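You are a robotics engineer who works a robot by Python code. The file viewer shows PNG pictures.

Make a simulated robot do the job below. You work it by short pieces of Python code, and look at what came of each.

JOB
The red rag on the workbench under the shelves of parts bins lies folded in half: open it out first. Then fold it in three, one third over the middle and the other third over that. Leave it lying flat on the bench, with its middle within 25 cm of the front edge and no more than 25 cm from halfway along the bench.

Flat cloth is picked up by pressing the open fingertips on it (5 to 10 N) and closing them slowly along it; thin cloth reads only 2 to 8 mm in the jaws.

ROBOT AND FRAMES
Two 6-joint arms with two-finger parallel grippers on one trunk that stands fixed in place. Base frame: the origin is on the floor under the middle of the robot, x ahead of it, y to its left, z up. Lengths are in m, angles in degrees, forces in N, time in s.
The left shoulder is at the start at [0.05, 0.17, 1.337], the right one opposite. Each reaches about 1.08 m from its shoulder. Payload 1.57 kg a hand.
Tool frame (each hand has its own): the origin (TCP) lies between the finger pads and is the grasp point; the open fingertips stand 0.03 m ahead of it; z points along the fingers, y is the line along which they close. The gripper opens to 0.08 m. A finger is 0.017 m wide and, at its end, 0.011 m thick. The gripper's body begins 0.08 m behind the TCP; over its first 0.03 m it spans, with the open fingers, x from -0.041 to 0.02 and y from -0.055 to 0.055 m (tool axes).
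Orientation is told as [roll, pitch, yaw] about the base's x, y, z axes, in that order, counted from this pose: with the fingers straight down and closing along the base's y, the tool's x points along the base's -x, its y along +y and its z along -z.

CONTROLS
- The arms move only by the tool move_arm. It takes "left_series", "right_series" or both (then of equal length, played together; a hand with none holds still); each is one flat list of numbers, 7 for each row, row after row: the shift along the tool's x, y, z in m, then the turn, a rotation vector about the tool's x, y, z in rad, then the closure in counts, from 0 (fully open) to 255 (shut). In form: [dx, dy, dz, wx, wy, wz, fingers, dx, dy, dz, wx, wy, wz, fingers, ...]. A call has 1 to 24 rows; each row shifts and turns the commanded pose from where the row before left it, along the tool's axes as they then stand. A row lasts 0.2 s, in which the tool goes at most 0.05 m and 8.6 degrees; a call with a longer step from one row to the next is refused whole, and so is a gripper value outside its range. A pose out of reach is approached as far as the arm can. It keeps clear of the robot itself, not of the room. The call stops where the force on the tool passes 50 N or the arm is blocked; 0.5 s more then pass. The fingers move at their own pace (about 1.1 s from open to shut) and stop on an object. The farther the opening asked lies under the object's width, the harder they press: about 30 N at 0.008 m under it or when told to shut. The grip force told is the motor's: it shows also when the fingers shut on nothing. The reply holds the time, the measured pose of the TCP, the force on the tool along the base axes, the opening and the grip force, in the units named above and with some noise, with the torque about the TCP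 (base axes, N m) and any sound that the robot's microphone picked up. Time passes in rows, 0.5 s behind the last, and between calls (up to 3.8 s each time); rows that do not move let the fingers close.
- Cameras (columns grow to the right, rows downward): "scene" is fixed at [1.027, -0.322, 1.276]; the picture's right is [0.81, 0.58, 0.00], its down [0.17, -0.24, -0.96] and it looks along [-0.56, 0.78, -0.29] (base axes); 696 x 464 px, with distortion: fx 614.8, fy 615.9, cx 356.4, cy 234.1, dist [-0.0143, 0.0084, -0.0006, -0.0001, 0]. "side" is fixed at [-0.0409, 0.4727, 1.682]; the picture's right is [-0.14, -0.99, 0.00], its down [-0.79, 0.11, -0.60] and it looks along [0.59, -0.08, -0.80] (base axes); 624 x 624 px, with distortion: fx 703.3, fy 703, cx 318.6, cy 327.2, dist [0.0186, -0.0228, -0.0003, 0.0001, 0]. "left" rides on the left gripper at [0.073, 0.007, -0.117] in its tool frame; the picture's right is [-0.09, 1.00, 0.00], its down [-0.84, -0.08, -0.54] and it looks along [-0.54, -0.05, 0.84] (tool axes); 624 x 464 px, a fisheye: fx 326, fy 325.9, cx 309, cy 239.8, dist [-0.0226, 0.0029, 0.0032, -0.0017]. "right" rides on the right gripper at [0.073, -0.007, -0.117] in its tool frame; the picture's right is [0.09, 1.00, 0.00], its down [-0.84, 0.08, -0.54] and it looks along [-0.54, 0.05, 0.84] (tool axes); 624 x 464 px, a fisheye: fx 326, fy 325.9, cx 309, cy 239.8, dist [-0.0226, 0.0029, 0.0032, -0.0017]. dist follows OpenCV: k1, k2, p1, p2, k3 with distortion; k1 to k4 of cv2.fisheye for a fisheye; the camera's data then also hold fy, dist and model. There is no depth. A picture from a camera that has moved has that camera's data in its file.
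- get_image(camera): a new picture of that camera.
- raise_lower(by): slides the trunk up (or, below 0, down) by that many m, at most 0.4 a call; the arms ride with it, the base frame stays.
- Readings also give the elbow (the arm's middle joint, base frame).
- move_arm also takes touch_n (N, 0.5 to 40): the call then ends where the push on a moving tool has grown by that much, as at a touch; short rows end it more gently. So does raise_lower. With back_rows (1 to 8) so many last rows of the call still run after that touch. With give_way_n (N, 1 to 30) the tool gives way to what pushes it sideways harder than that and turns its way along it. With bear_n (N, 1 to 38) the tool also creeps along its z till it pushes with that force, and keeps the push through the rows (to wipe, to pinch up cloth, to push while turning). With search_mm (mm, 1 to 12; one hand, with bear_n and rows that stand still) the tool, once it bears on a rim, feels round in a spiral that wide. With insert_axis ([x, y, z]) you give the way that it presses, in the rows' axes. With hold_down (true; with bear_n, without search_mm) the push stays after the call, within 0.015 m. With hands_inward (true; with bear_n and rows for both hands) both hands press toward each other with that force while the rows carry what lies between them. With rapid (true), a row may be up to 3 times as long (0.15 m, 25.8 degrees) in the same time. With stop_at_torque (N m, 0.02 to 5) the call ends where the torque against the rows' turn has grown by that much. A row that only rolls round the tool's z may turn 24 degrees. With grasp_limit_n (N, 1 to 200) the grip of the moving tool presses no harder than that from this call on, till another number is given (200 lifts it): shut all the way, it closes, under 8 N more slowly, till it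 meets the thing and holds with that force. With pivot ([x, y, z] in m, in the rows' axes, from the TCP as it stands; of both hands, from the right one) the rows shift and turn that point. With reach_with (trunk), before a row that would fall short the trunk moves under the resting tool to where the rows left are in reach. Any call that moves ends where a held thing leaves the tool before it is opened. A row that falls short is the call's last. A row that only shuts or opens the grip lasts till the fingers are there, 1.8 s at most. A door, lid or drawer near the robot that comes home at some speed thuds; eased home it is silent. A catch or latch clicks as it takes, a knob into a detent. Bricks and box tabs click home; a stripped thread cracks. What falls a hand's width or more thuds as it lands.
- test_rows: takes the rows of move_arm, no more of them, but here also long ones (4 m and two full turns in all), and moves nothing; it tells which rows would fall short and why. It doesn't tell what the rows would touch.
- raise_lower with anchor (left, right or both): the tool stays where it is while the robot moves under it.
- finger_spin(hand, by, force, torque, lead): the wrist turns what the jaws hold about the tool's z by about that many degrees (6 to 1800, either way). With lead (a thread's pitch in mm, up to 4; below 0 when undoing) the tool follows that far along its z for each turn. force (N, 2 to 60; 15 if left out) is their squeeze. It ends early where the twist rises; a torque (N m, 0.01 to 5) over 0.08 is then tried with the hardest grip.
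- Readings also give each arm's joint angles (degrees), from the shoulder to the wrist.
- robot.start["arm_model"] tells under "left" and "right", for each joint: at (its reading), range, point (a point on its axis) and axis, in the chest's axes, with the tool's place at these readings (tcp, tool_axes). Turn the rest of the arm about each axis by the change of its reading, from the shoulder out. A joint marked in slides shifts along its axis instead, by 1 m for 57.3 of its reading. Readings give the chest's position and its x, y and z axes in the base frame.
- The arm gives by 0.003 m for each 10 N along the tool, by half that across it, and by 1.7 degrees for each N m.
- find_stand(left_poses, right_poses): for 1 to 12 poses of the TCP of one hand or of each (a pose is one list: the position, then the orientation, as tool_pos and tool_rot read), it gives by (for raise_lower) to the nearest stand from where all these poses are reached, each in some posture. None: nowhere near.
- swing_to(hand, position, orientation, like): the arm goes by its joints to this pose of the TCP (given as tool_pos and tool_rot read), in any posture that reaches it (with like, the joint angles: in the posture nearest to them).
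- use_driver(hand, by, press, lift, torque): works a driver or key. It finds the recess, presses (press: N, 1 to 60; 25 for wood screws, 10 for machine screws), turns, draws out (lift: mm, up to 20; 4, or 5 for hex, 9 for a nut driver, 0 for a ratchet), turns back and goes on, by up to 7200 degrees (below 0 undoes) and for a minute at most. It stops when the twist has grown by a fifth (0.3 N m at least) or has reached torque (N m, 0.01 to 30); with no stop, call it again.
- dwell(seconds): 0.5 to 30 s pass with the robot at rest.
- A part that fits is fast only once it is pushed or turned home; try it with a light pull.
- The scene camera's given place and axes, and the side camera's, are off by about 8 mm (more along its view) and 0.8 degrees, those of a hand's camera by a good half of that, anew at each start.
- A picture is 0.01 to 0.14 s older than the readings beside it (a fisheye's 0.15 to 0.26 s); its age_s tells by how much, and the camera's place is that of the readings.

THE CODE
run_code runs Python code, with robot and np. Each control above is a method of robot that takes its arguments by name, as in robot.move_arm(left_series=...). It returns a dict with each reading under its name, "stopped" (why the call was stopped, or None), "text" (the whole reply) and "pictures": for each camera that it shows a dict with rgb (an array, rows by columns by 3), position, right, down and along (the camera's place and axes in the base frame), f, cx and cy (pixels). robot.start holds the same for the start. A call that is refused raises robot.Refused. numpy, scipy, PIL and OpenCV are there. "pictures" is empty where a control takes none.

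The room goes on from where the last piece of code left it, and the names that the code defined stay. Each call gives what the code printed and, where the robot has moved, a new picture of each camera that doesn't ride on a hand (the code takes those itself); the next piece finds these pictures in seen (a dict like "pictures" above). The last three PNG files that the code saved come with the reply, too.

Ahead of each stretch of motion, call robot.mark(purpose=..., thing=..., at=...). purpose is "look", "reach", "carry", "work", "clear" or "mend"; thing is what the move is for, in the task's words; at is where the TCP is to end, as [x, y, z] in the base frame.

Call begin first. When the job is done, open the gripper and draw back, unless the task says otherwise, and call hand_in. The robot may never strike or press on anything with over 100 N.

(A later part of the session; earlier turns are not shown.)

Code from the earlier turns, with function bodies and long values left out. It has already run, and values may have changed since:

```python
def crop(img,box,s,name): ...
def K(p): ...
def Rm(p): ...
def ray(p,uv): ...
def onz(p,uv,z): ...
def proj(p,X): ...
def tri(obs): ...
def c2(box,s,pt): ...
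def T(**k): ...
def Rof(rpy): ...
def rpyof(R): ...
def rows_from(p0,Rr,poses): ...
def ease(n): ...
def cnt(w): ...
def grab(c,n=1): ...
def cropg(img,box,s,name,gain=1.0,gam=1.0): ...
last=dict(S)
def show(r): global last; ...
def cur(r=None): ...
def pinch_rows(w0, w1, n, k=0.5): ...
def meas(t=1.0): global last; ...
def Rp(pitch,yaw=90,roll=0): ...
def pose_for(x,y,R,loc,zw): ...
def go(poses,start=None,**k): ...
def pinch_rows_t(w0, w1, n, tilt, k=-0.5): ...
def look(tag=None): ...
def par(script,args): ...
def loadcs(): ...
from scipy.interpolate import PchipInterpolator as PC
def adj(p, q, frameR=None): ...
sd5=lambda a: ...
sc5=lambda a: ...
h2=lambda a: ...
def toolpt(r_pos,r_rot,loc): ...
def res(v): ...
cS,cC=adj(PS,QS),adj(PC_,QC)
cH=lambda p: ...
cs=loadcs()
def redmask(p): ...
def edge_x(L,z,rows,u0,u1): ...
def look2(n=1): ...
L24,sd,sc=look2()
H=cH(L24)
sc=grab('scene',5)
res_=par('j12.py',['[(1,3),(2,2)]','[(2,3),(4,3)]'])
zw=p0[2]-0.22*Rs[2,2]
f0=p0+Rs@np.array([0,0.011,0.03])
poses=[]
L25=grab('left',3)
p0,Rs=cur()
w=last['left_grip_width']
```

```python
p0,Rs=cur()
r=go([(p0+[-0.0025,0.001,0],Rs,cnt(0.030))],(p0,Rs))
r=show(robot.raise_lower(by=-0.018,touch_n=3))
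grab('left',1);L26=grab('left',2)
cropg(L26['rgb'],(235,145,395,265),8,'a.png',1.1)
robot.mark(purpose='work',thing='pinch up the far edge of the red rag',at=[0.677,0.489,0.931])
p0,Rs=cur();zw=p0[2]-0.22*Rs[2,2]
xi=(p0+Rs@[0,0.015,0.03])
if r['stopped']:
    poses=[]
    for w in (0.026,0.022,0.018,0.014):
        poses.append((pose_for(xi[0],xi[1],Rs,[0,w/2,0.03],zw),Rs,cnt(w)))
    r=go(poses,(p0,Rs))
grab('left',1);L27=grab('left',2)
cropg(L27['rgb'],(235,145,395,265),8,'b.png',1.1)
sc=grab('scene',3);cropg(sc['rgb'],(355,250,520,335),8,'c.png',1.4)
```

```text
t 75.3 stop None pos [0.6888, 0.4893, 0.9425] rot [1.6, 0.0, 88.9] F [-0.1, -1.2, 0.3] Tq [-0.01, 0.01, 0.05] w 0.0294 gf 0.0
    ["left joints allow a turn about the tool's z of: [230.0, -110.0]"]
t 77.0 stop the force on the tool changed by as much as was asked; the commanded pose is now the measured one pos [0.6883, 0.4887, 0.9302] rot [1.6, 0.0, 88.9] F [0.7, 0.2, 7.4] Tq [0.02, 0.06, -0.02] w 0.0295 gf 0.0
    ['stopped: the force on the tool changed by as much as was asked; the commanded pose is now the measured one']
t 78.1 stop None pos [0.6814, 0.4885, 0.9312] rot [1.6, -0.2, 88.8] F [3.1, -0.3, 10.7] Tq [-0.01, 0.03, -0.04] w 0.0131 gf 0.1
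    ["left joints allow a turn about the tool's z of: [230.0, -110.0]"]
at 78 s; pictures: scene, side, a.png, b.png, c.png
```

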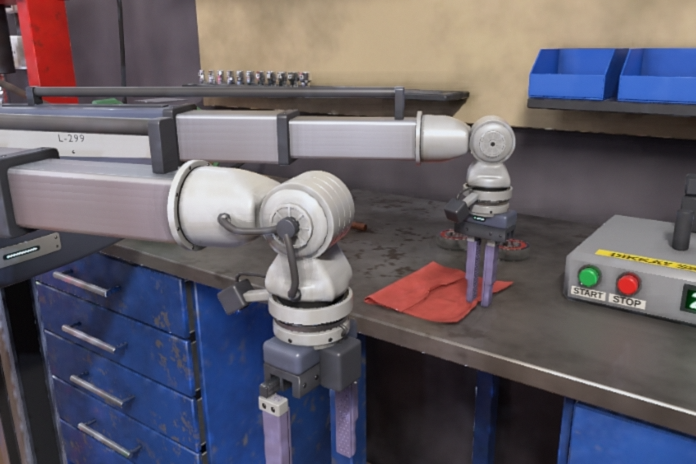

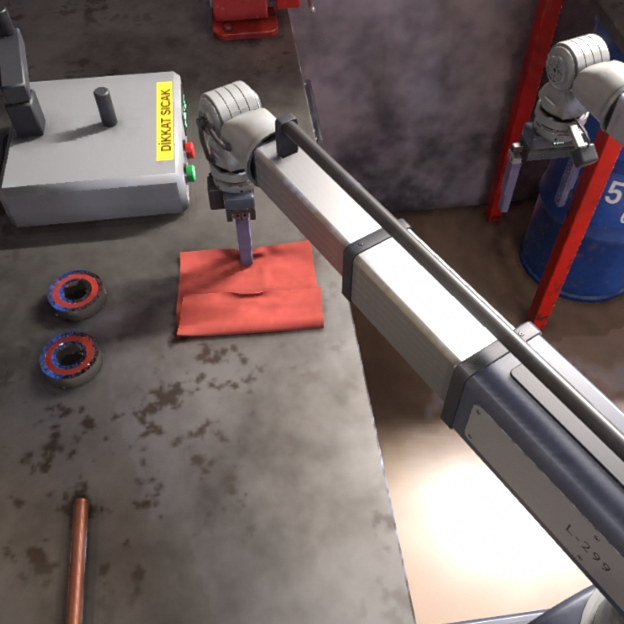

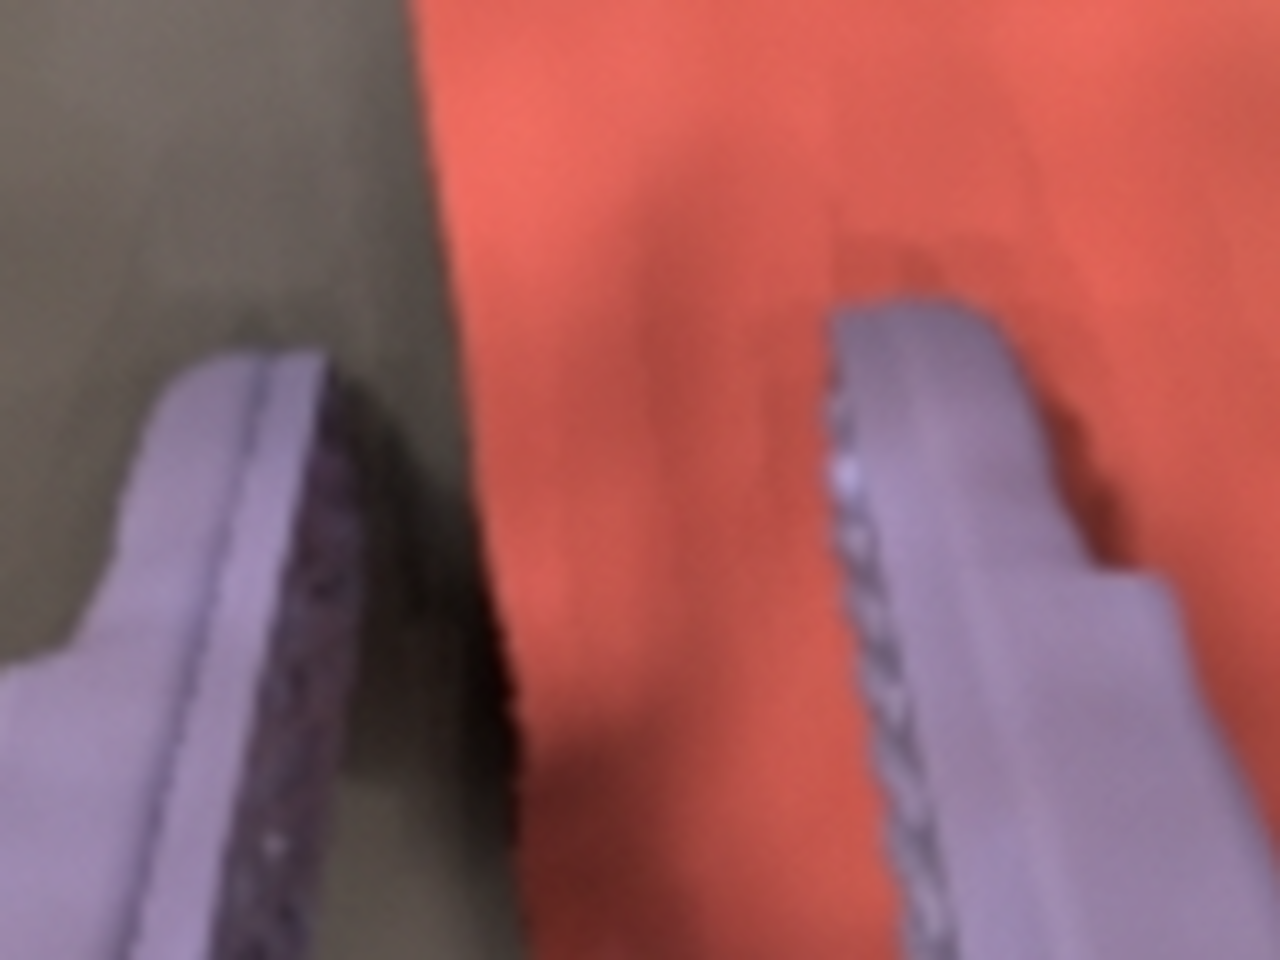

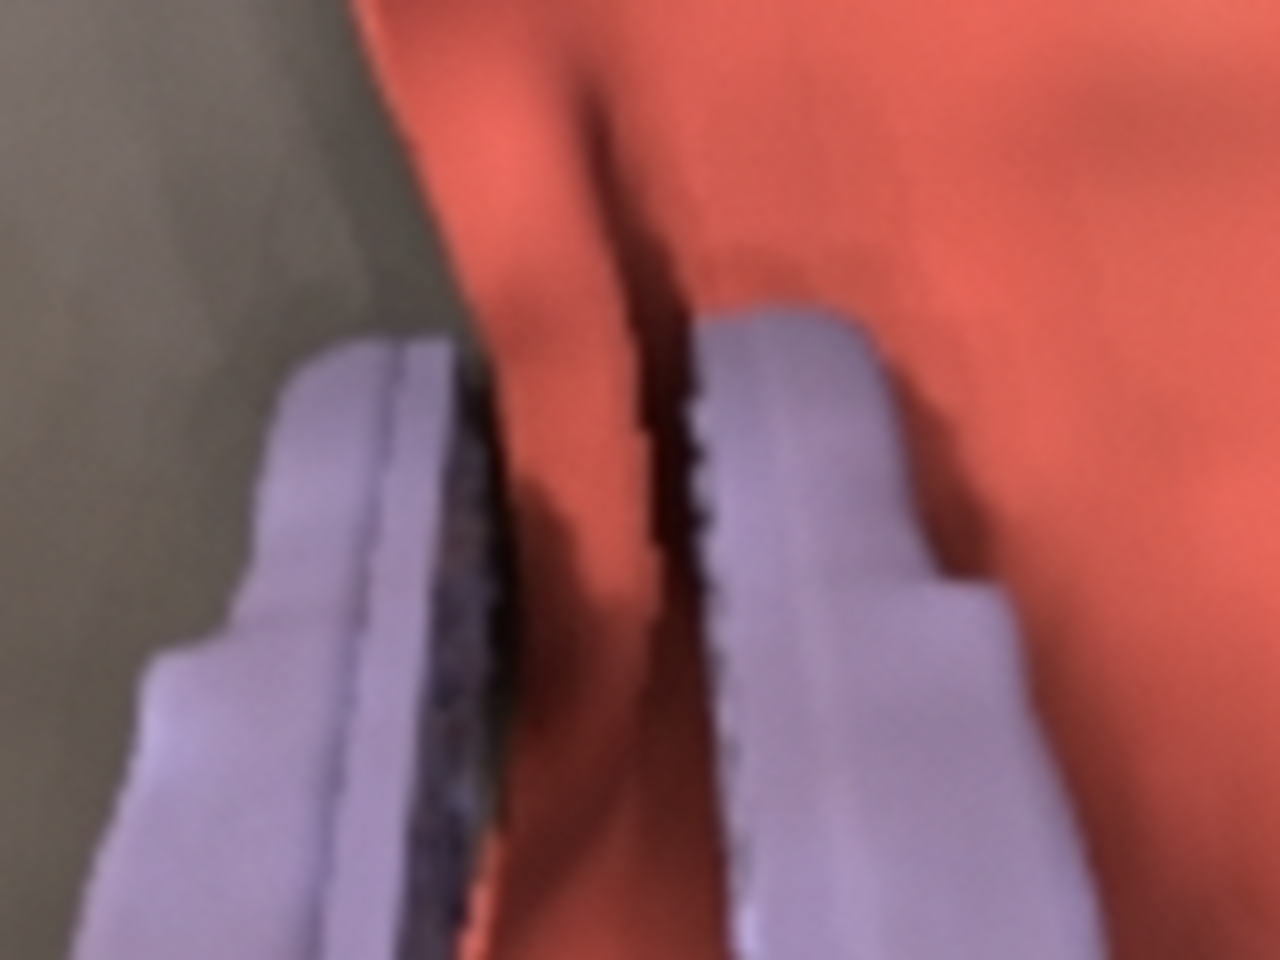

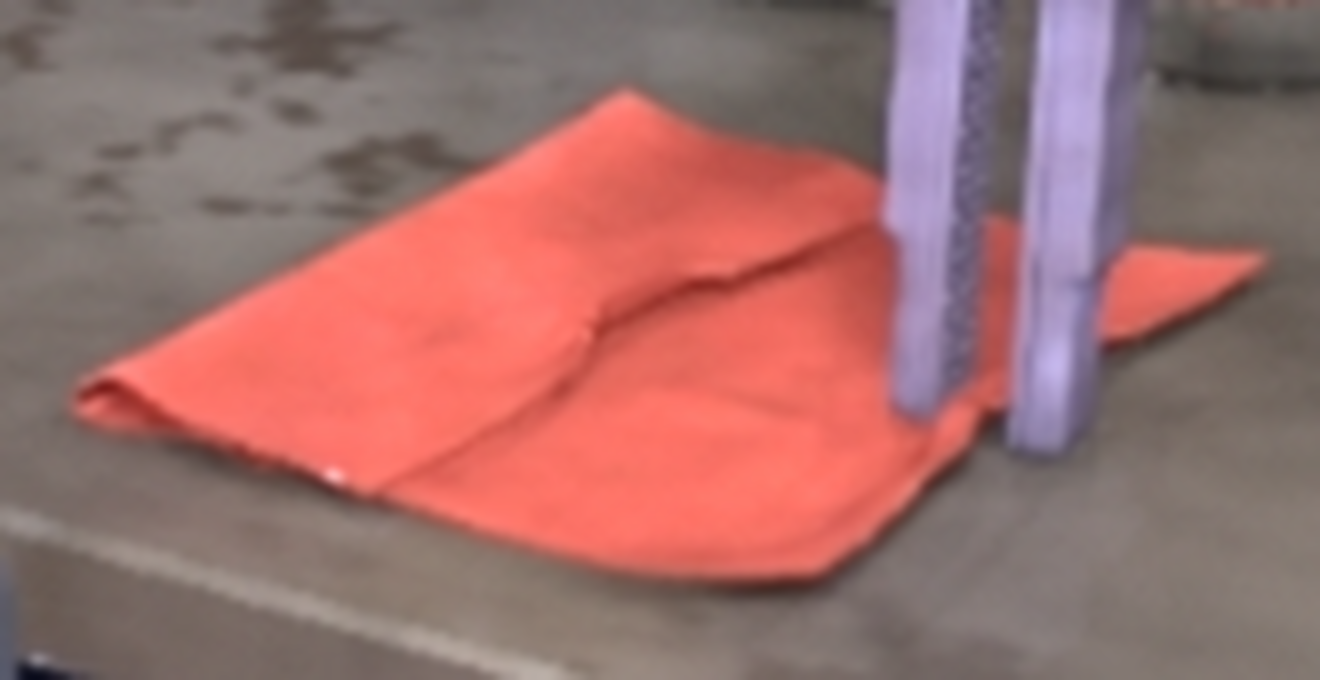

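```python
p0,Rs=cur();zw=p0[2]-0.22*Rs[2,2]
xi=(p0+Rs@[0,0.0066,0.03])
poses=[]
for w in (0.009,0.005):
    poses.append((pose_for(xi[0],xi[1],Rs,[0,w/2,0.03],zw),Rs,cnt(w)))
poses+=[(poses[-1][0],Rs,255)]
r=go(poses,(p0,Rs))
grab('left',1);L28=grab('left',2)
cropg(L28['rgb'],(235,145,395,265),8,'a.png',1.1)
sc=grab('scene',3);cropg(sc['rgb'],(355,250,520,335),8,'c.png',1.4)
```

```text
t 83.6 stop None pos [0.6757, 0.4889, 0.931] rot [1.5, -0.3, 88.9] F [0.5, 0.9, 10.4] Tq [-0.02, 0.05, 0.03] w 0.0078 gf 15.9
    ["left joints allow a turn about the tool's z of: [230.0, -110.0]"]
at 84 s; pictures: scene, side, a.png, c.png
```

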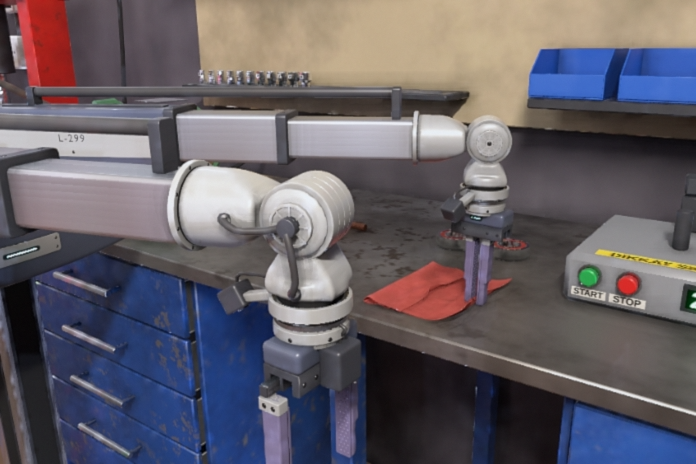

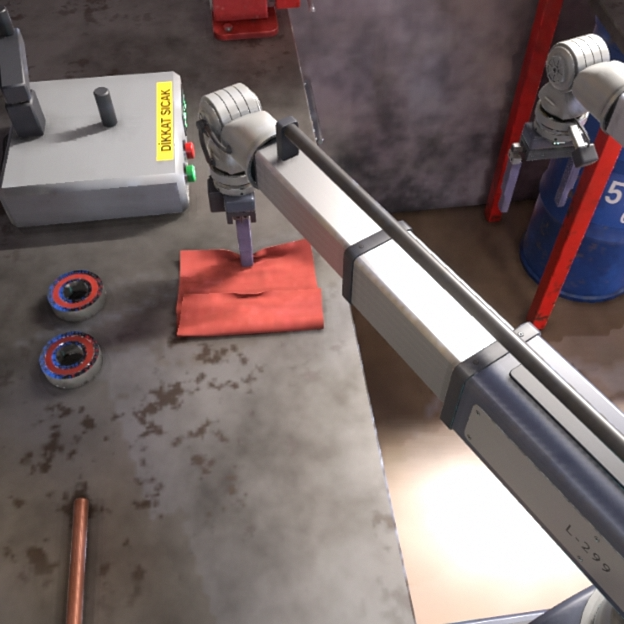

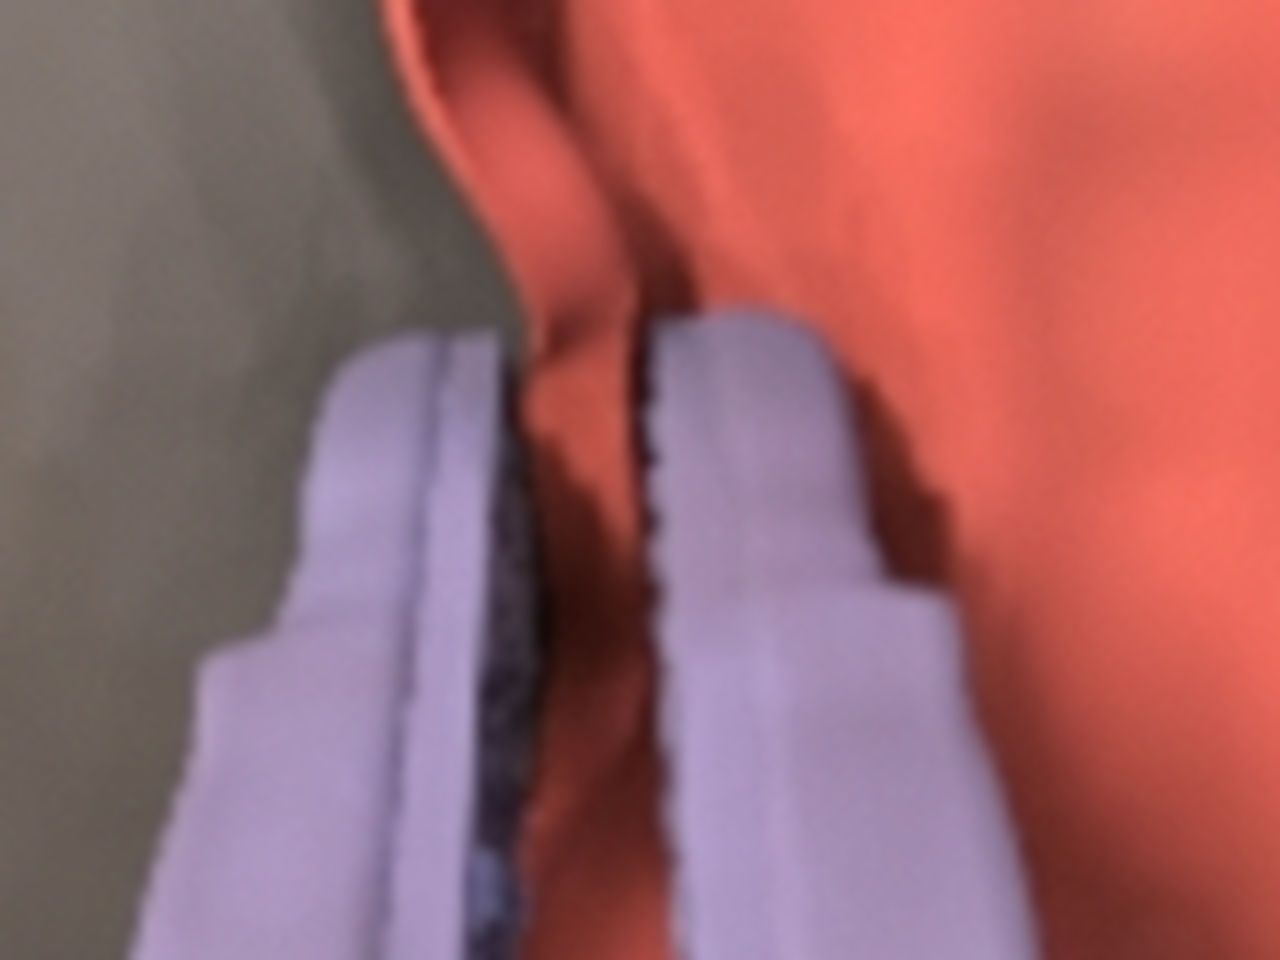

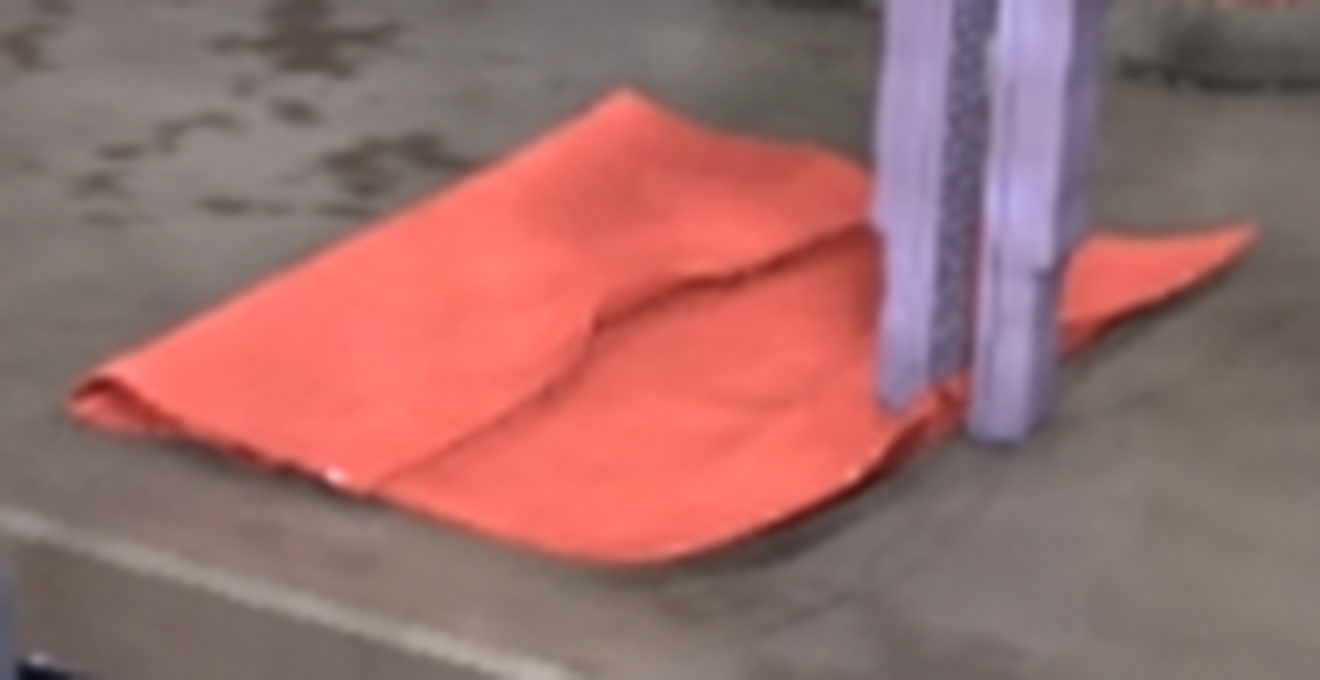

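```python
robot.mark(purpose='work',thing='fold the far third of the red rag over the first',at=[0.56,0.489,0.952])
r=show(robot.raise_lower(by=0.0075))
p0,Rs=cur();zw=p0[2]-0.22*Rs[2,2];tip=p0+0.03*Rs[:,2];print(tip)
XE=0.576;Sx=XE-tip[0]
fx=PC([0,0.3,0.55,0.8,1],[0,0.08,0.25,0.5,0.70]);ft=PC([0,0.3,0.55,0.8,1],[1.5,-15,-23.5,-26,-27])
poses=[]
for t in np.arange(1,15)/14:
    R=Rof([float(ft(t)),0,88.5]);poses.append((pose_for(tip[0]+Sx*float(fx(t)),0.489+0.002*t,R,[0,0,0.03],zw),R,255))
rr=robot.test_rows(left_series=rows_from(p0,Rs,poses));print(rr['text'])
if 'every row is in reach' in rr['text']:
    r=go(poses,(p0,Rs))
L29,sd,sc=look2()
```

```text
t 84.3 stop None pos [0.6754, 0.4882, 0.9387] rot [1.5, -0.3, 88.9] F [0.2, 0.1, 0.0] Tq [-0.05, 0.0, 0.02] w 0.0078 gf 16.0
[0.6746 0.4884 0.9087]
every row is in reach
t 87.5 stop None pos [0.593, 0.4941, 0.9617] rot [-27.0, 0.6, 88.4] F [0.1, -0.6, -0.4] Tq [0.0, 0.0, -0.01] w 0.0078 gf 15.8
    ["left joints allow a turn about the tool's z of: [220.0, -120.0]"]
at 88 s; pictures: scene, side, a.png, b.png, c.png
```

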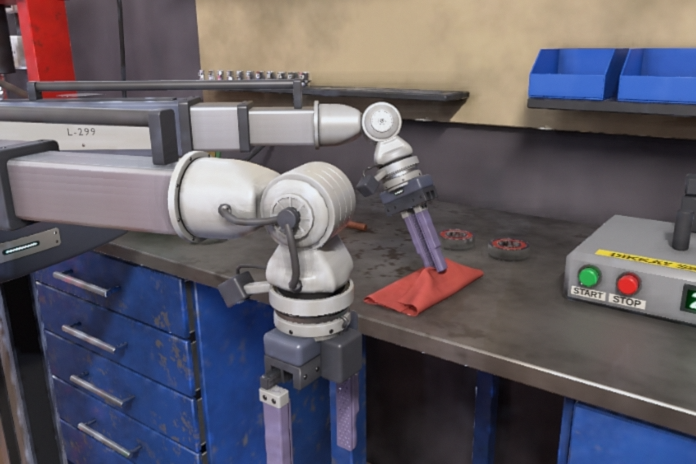

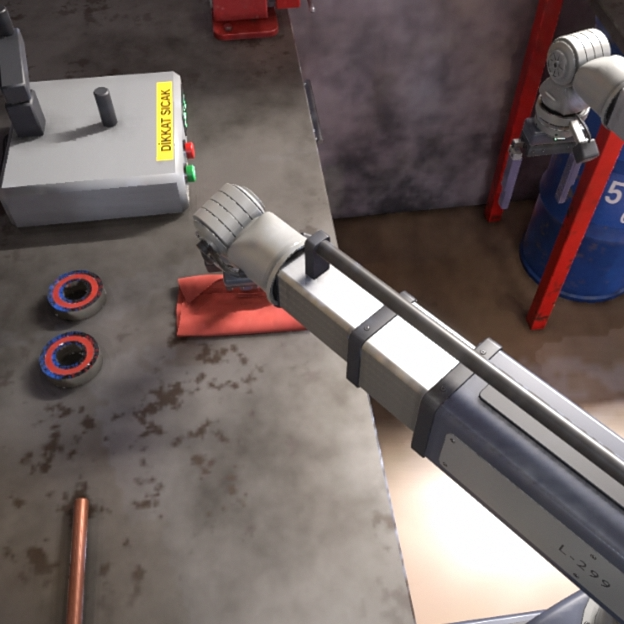

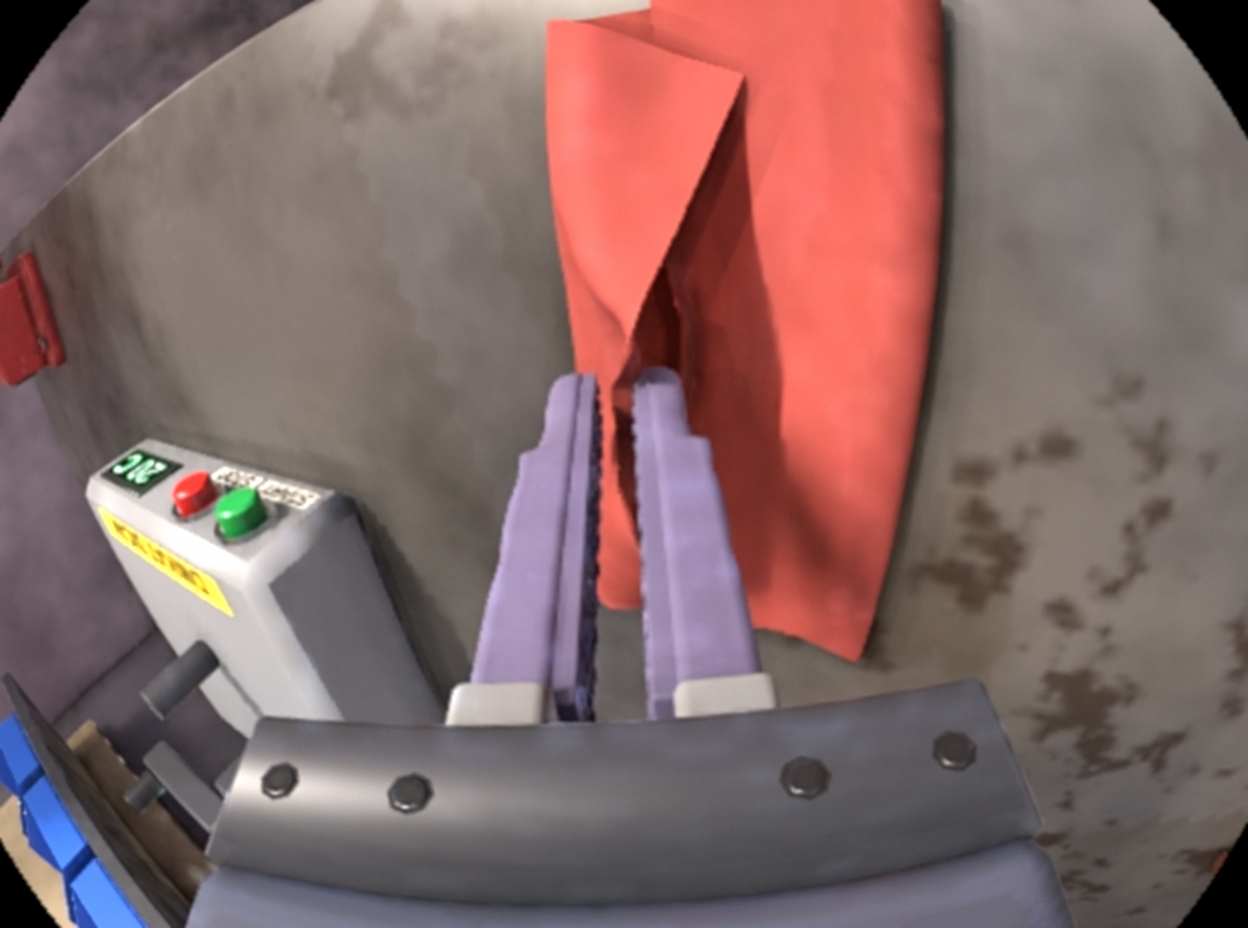

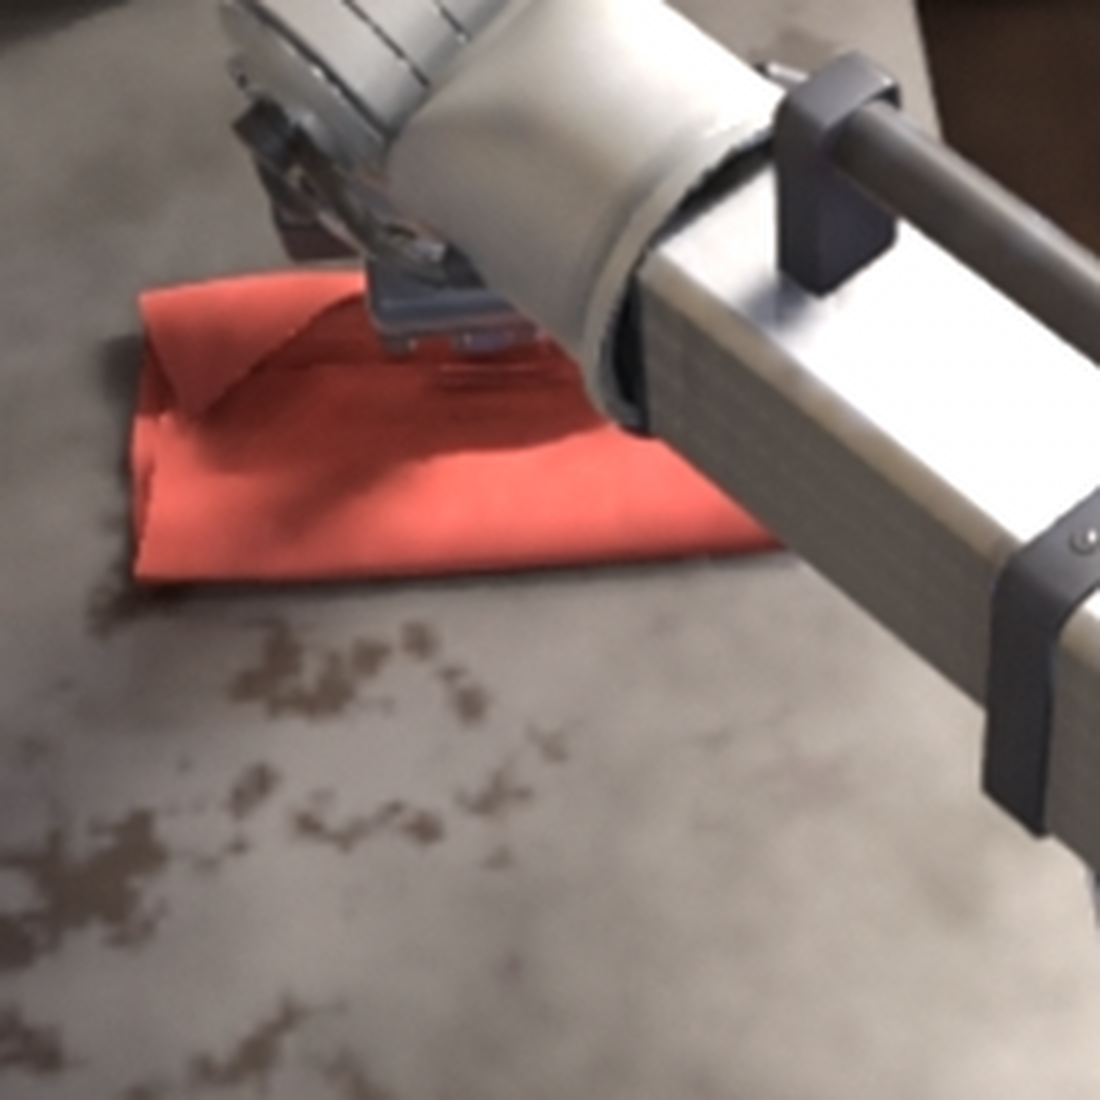

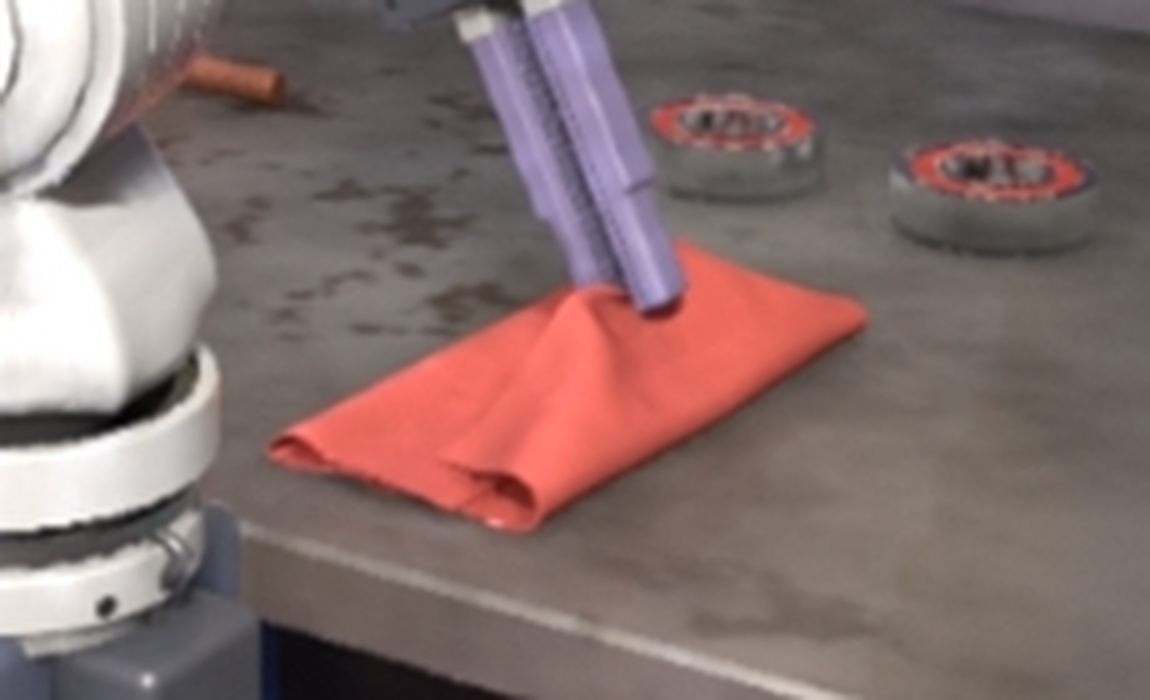

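```python
H=cH(L29)
print('front corner',tri([(cC,sc5((440,458))),(H,h2((745,75)))]))
print('front nose2',tri([(cC,sc5((541,512))),(H,h2((548,20)))]))
print('back nose2',tri([(cC,sc5((868,318))),(cS,sd5((138,298)))]))
print('back corner',onz(cS,[sd5((197,422))],0.908))
p0,Rs=cur();zw=p0[2]-0.22*Rs[2,2];tip=p0+0.03*Rs[:,2];print(tip)
poses=[]
for s in ease(5):
    R=Rof([-27+1.5*s,0,88.4]);poses.append((pose_for(tip[0]+(0.586-tip[0])*s,tip[1]+(0.491-tip[1])*s,R,[0,0,0.03],zw),R,255))
r=go(poses,(p0,Rs))
L30,sd,sc=look2()
```

```text
front corner (array([0.5791, 0.4163, 0.9037]), [array([-1.1,  0.2]), array([-2.7,  2.1])])
front nose2 (array([0.6289, 0.3931, 0.9074]), [array([-0.5,  0.2]), array([-1. ,  0.9])])
back nose2 (array([0.6436, 0.5905, 0.9084]), [array([ 0.3, -0.2]), array([0.2, 0.3])])
back corner [[0.5961 0.5756 0.908 ]]
[0.6066 0.4934 0.935 ]
t 88.9 stop None pos [0.5729, 0.4903, 0.9589] rot [-25.5, -0.2, 88.2] F [0.4, -0.1, 0.6] Tq [-0.02, -0.01, 0.01] w 0.0078 gf 16.6
    ["left joints allow a turn about the tool's z of: [220.0, -120.0]"]
at 89 s; pictures: scene, side, a.png, b.png, c.png
```

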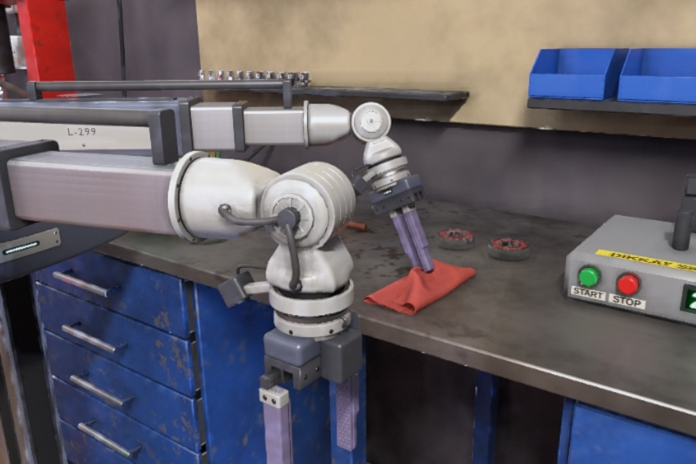

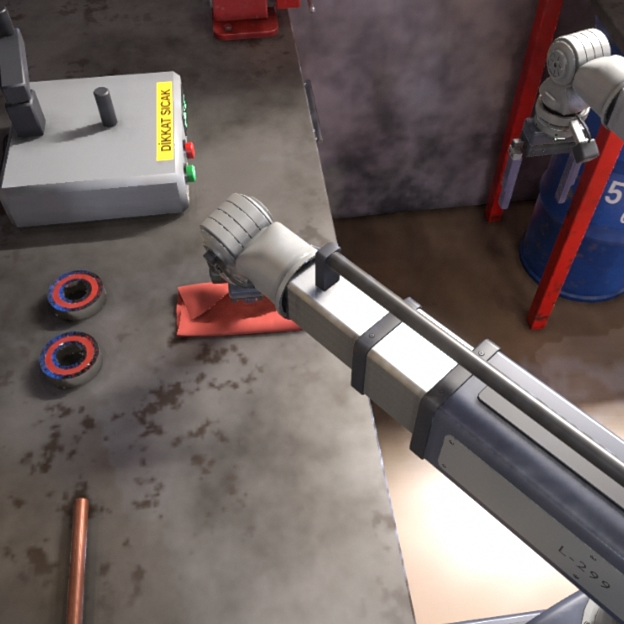

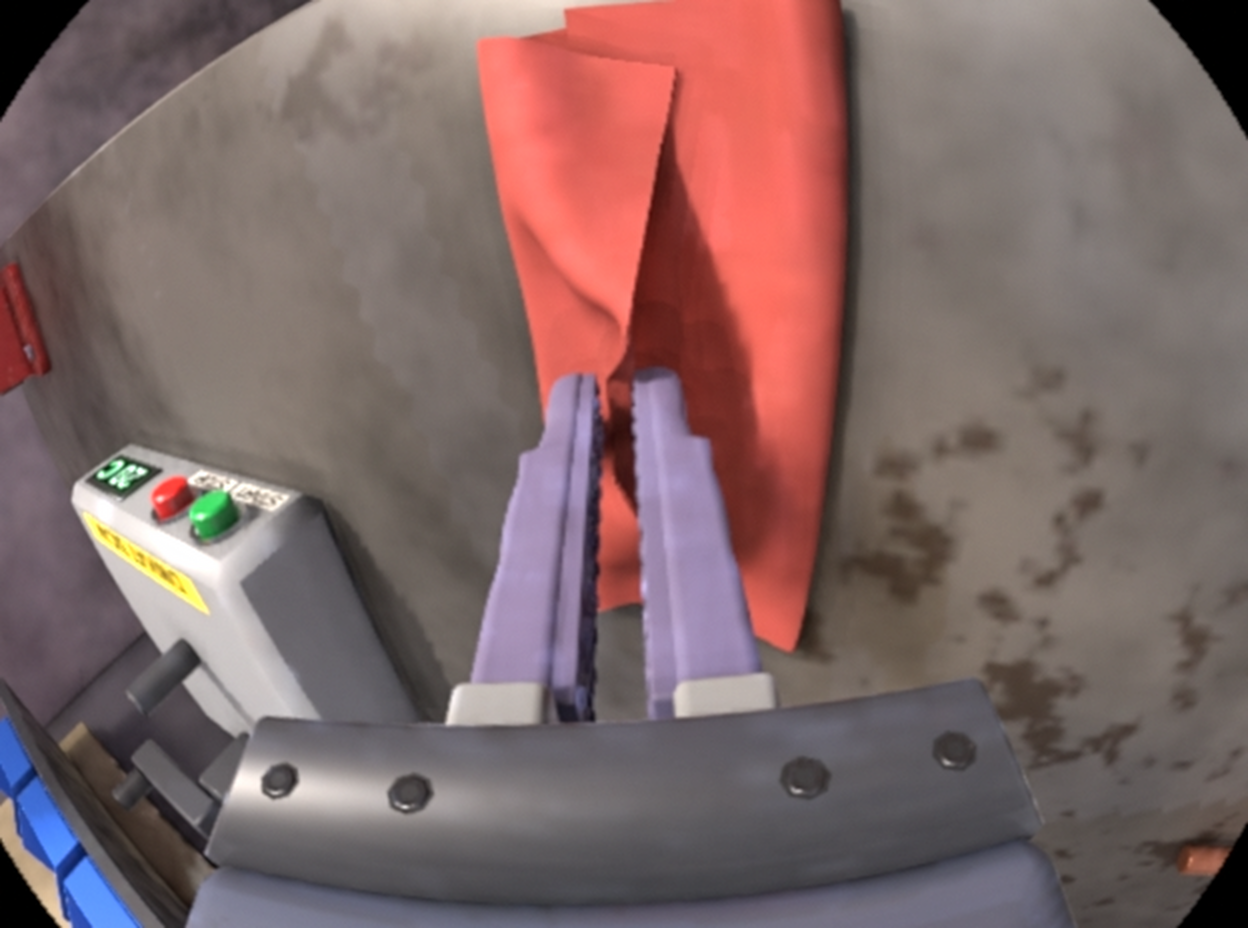

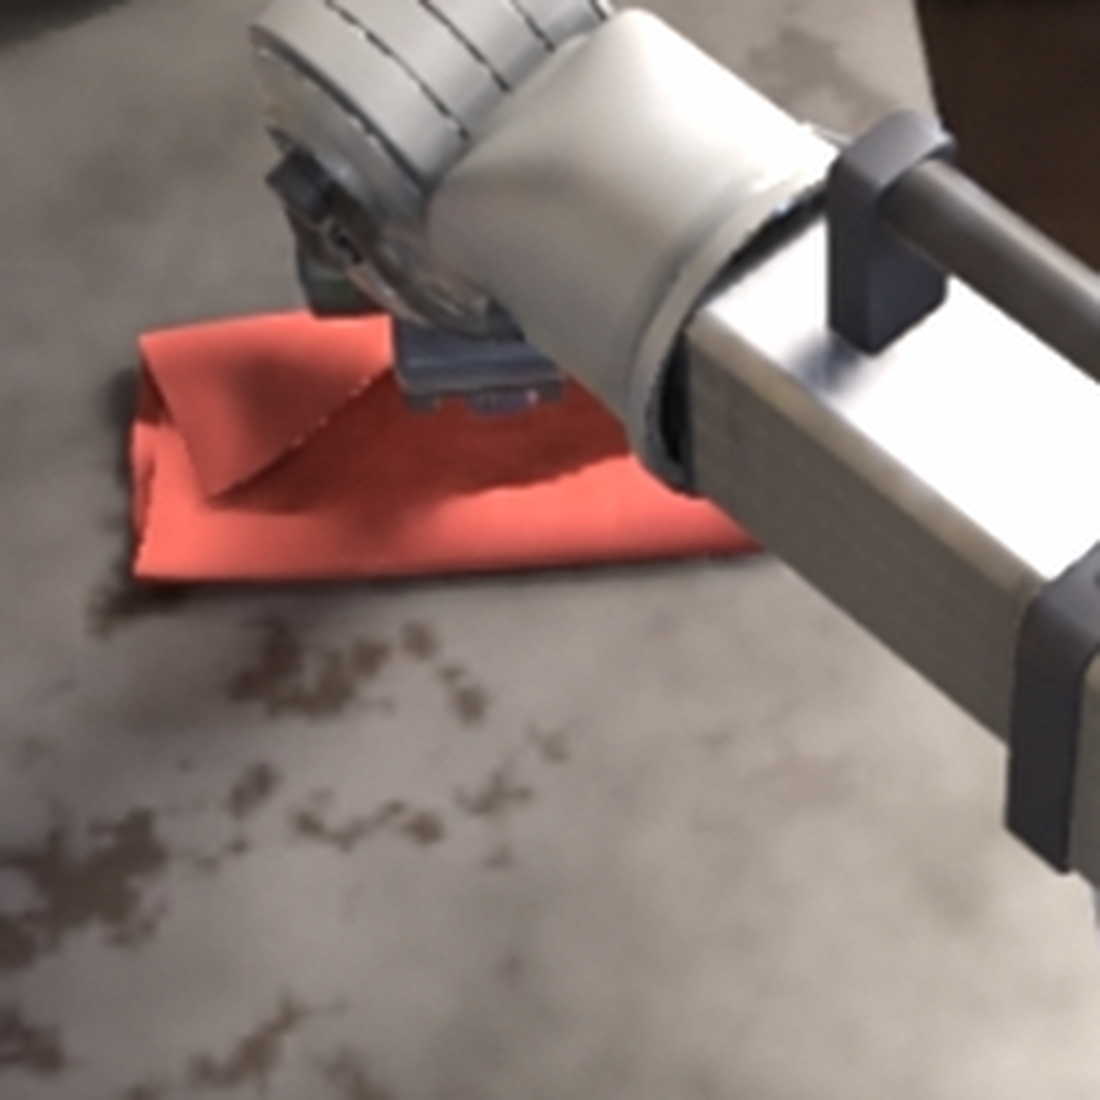

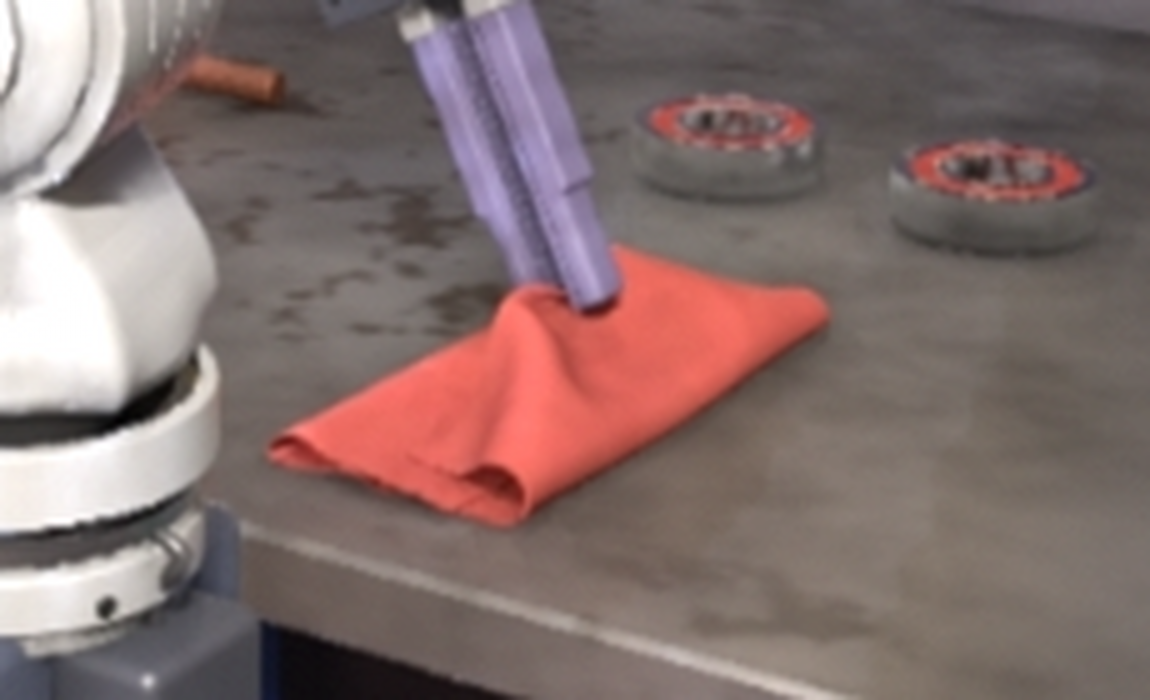

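```python
p0,Rs=cur();zw=p0[2]-0.22*Rs[2,2];tip=p0+0.03*Rs[:,2];print(tip)
poses=[]
for s in ease(6):
    R=Rof([-25.5+9*s,0,88.0]);poses.append((pose_for(tip[0]+(0.573-tip[0])*s,tip[1]+(0.491-tip[1])*s,R,[0,0,0.03],zw),R,255))
r=go(poses,(p0,Rs))
p0,Rs=cur();print(p0+0.03*Rs[:,2])
L31,sd,sc=look2()
```

```text
[0.5858 0.49   0.9318]
t 90.4 stop None pos [0.5649, 0.4909, 0.9478] rot [-16.6, -0.2, 88.3] F [0.3, 0.2, -0.8] Tq [0.0, -0.01, -0.04] w 0.0078 gf 16.4
    ["left joints allow a turn about the tool's z of: [220.0, -120.0]"]
[0.5735 0.4907 0.9191]
at 90 s; pictures: scene, side, a.png, b.png, c.png
```

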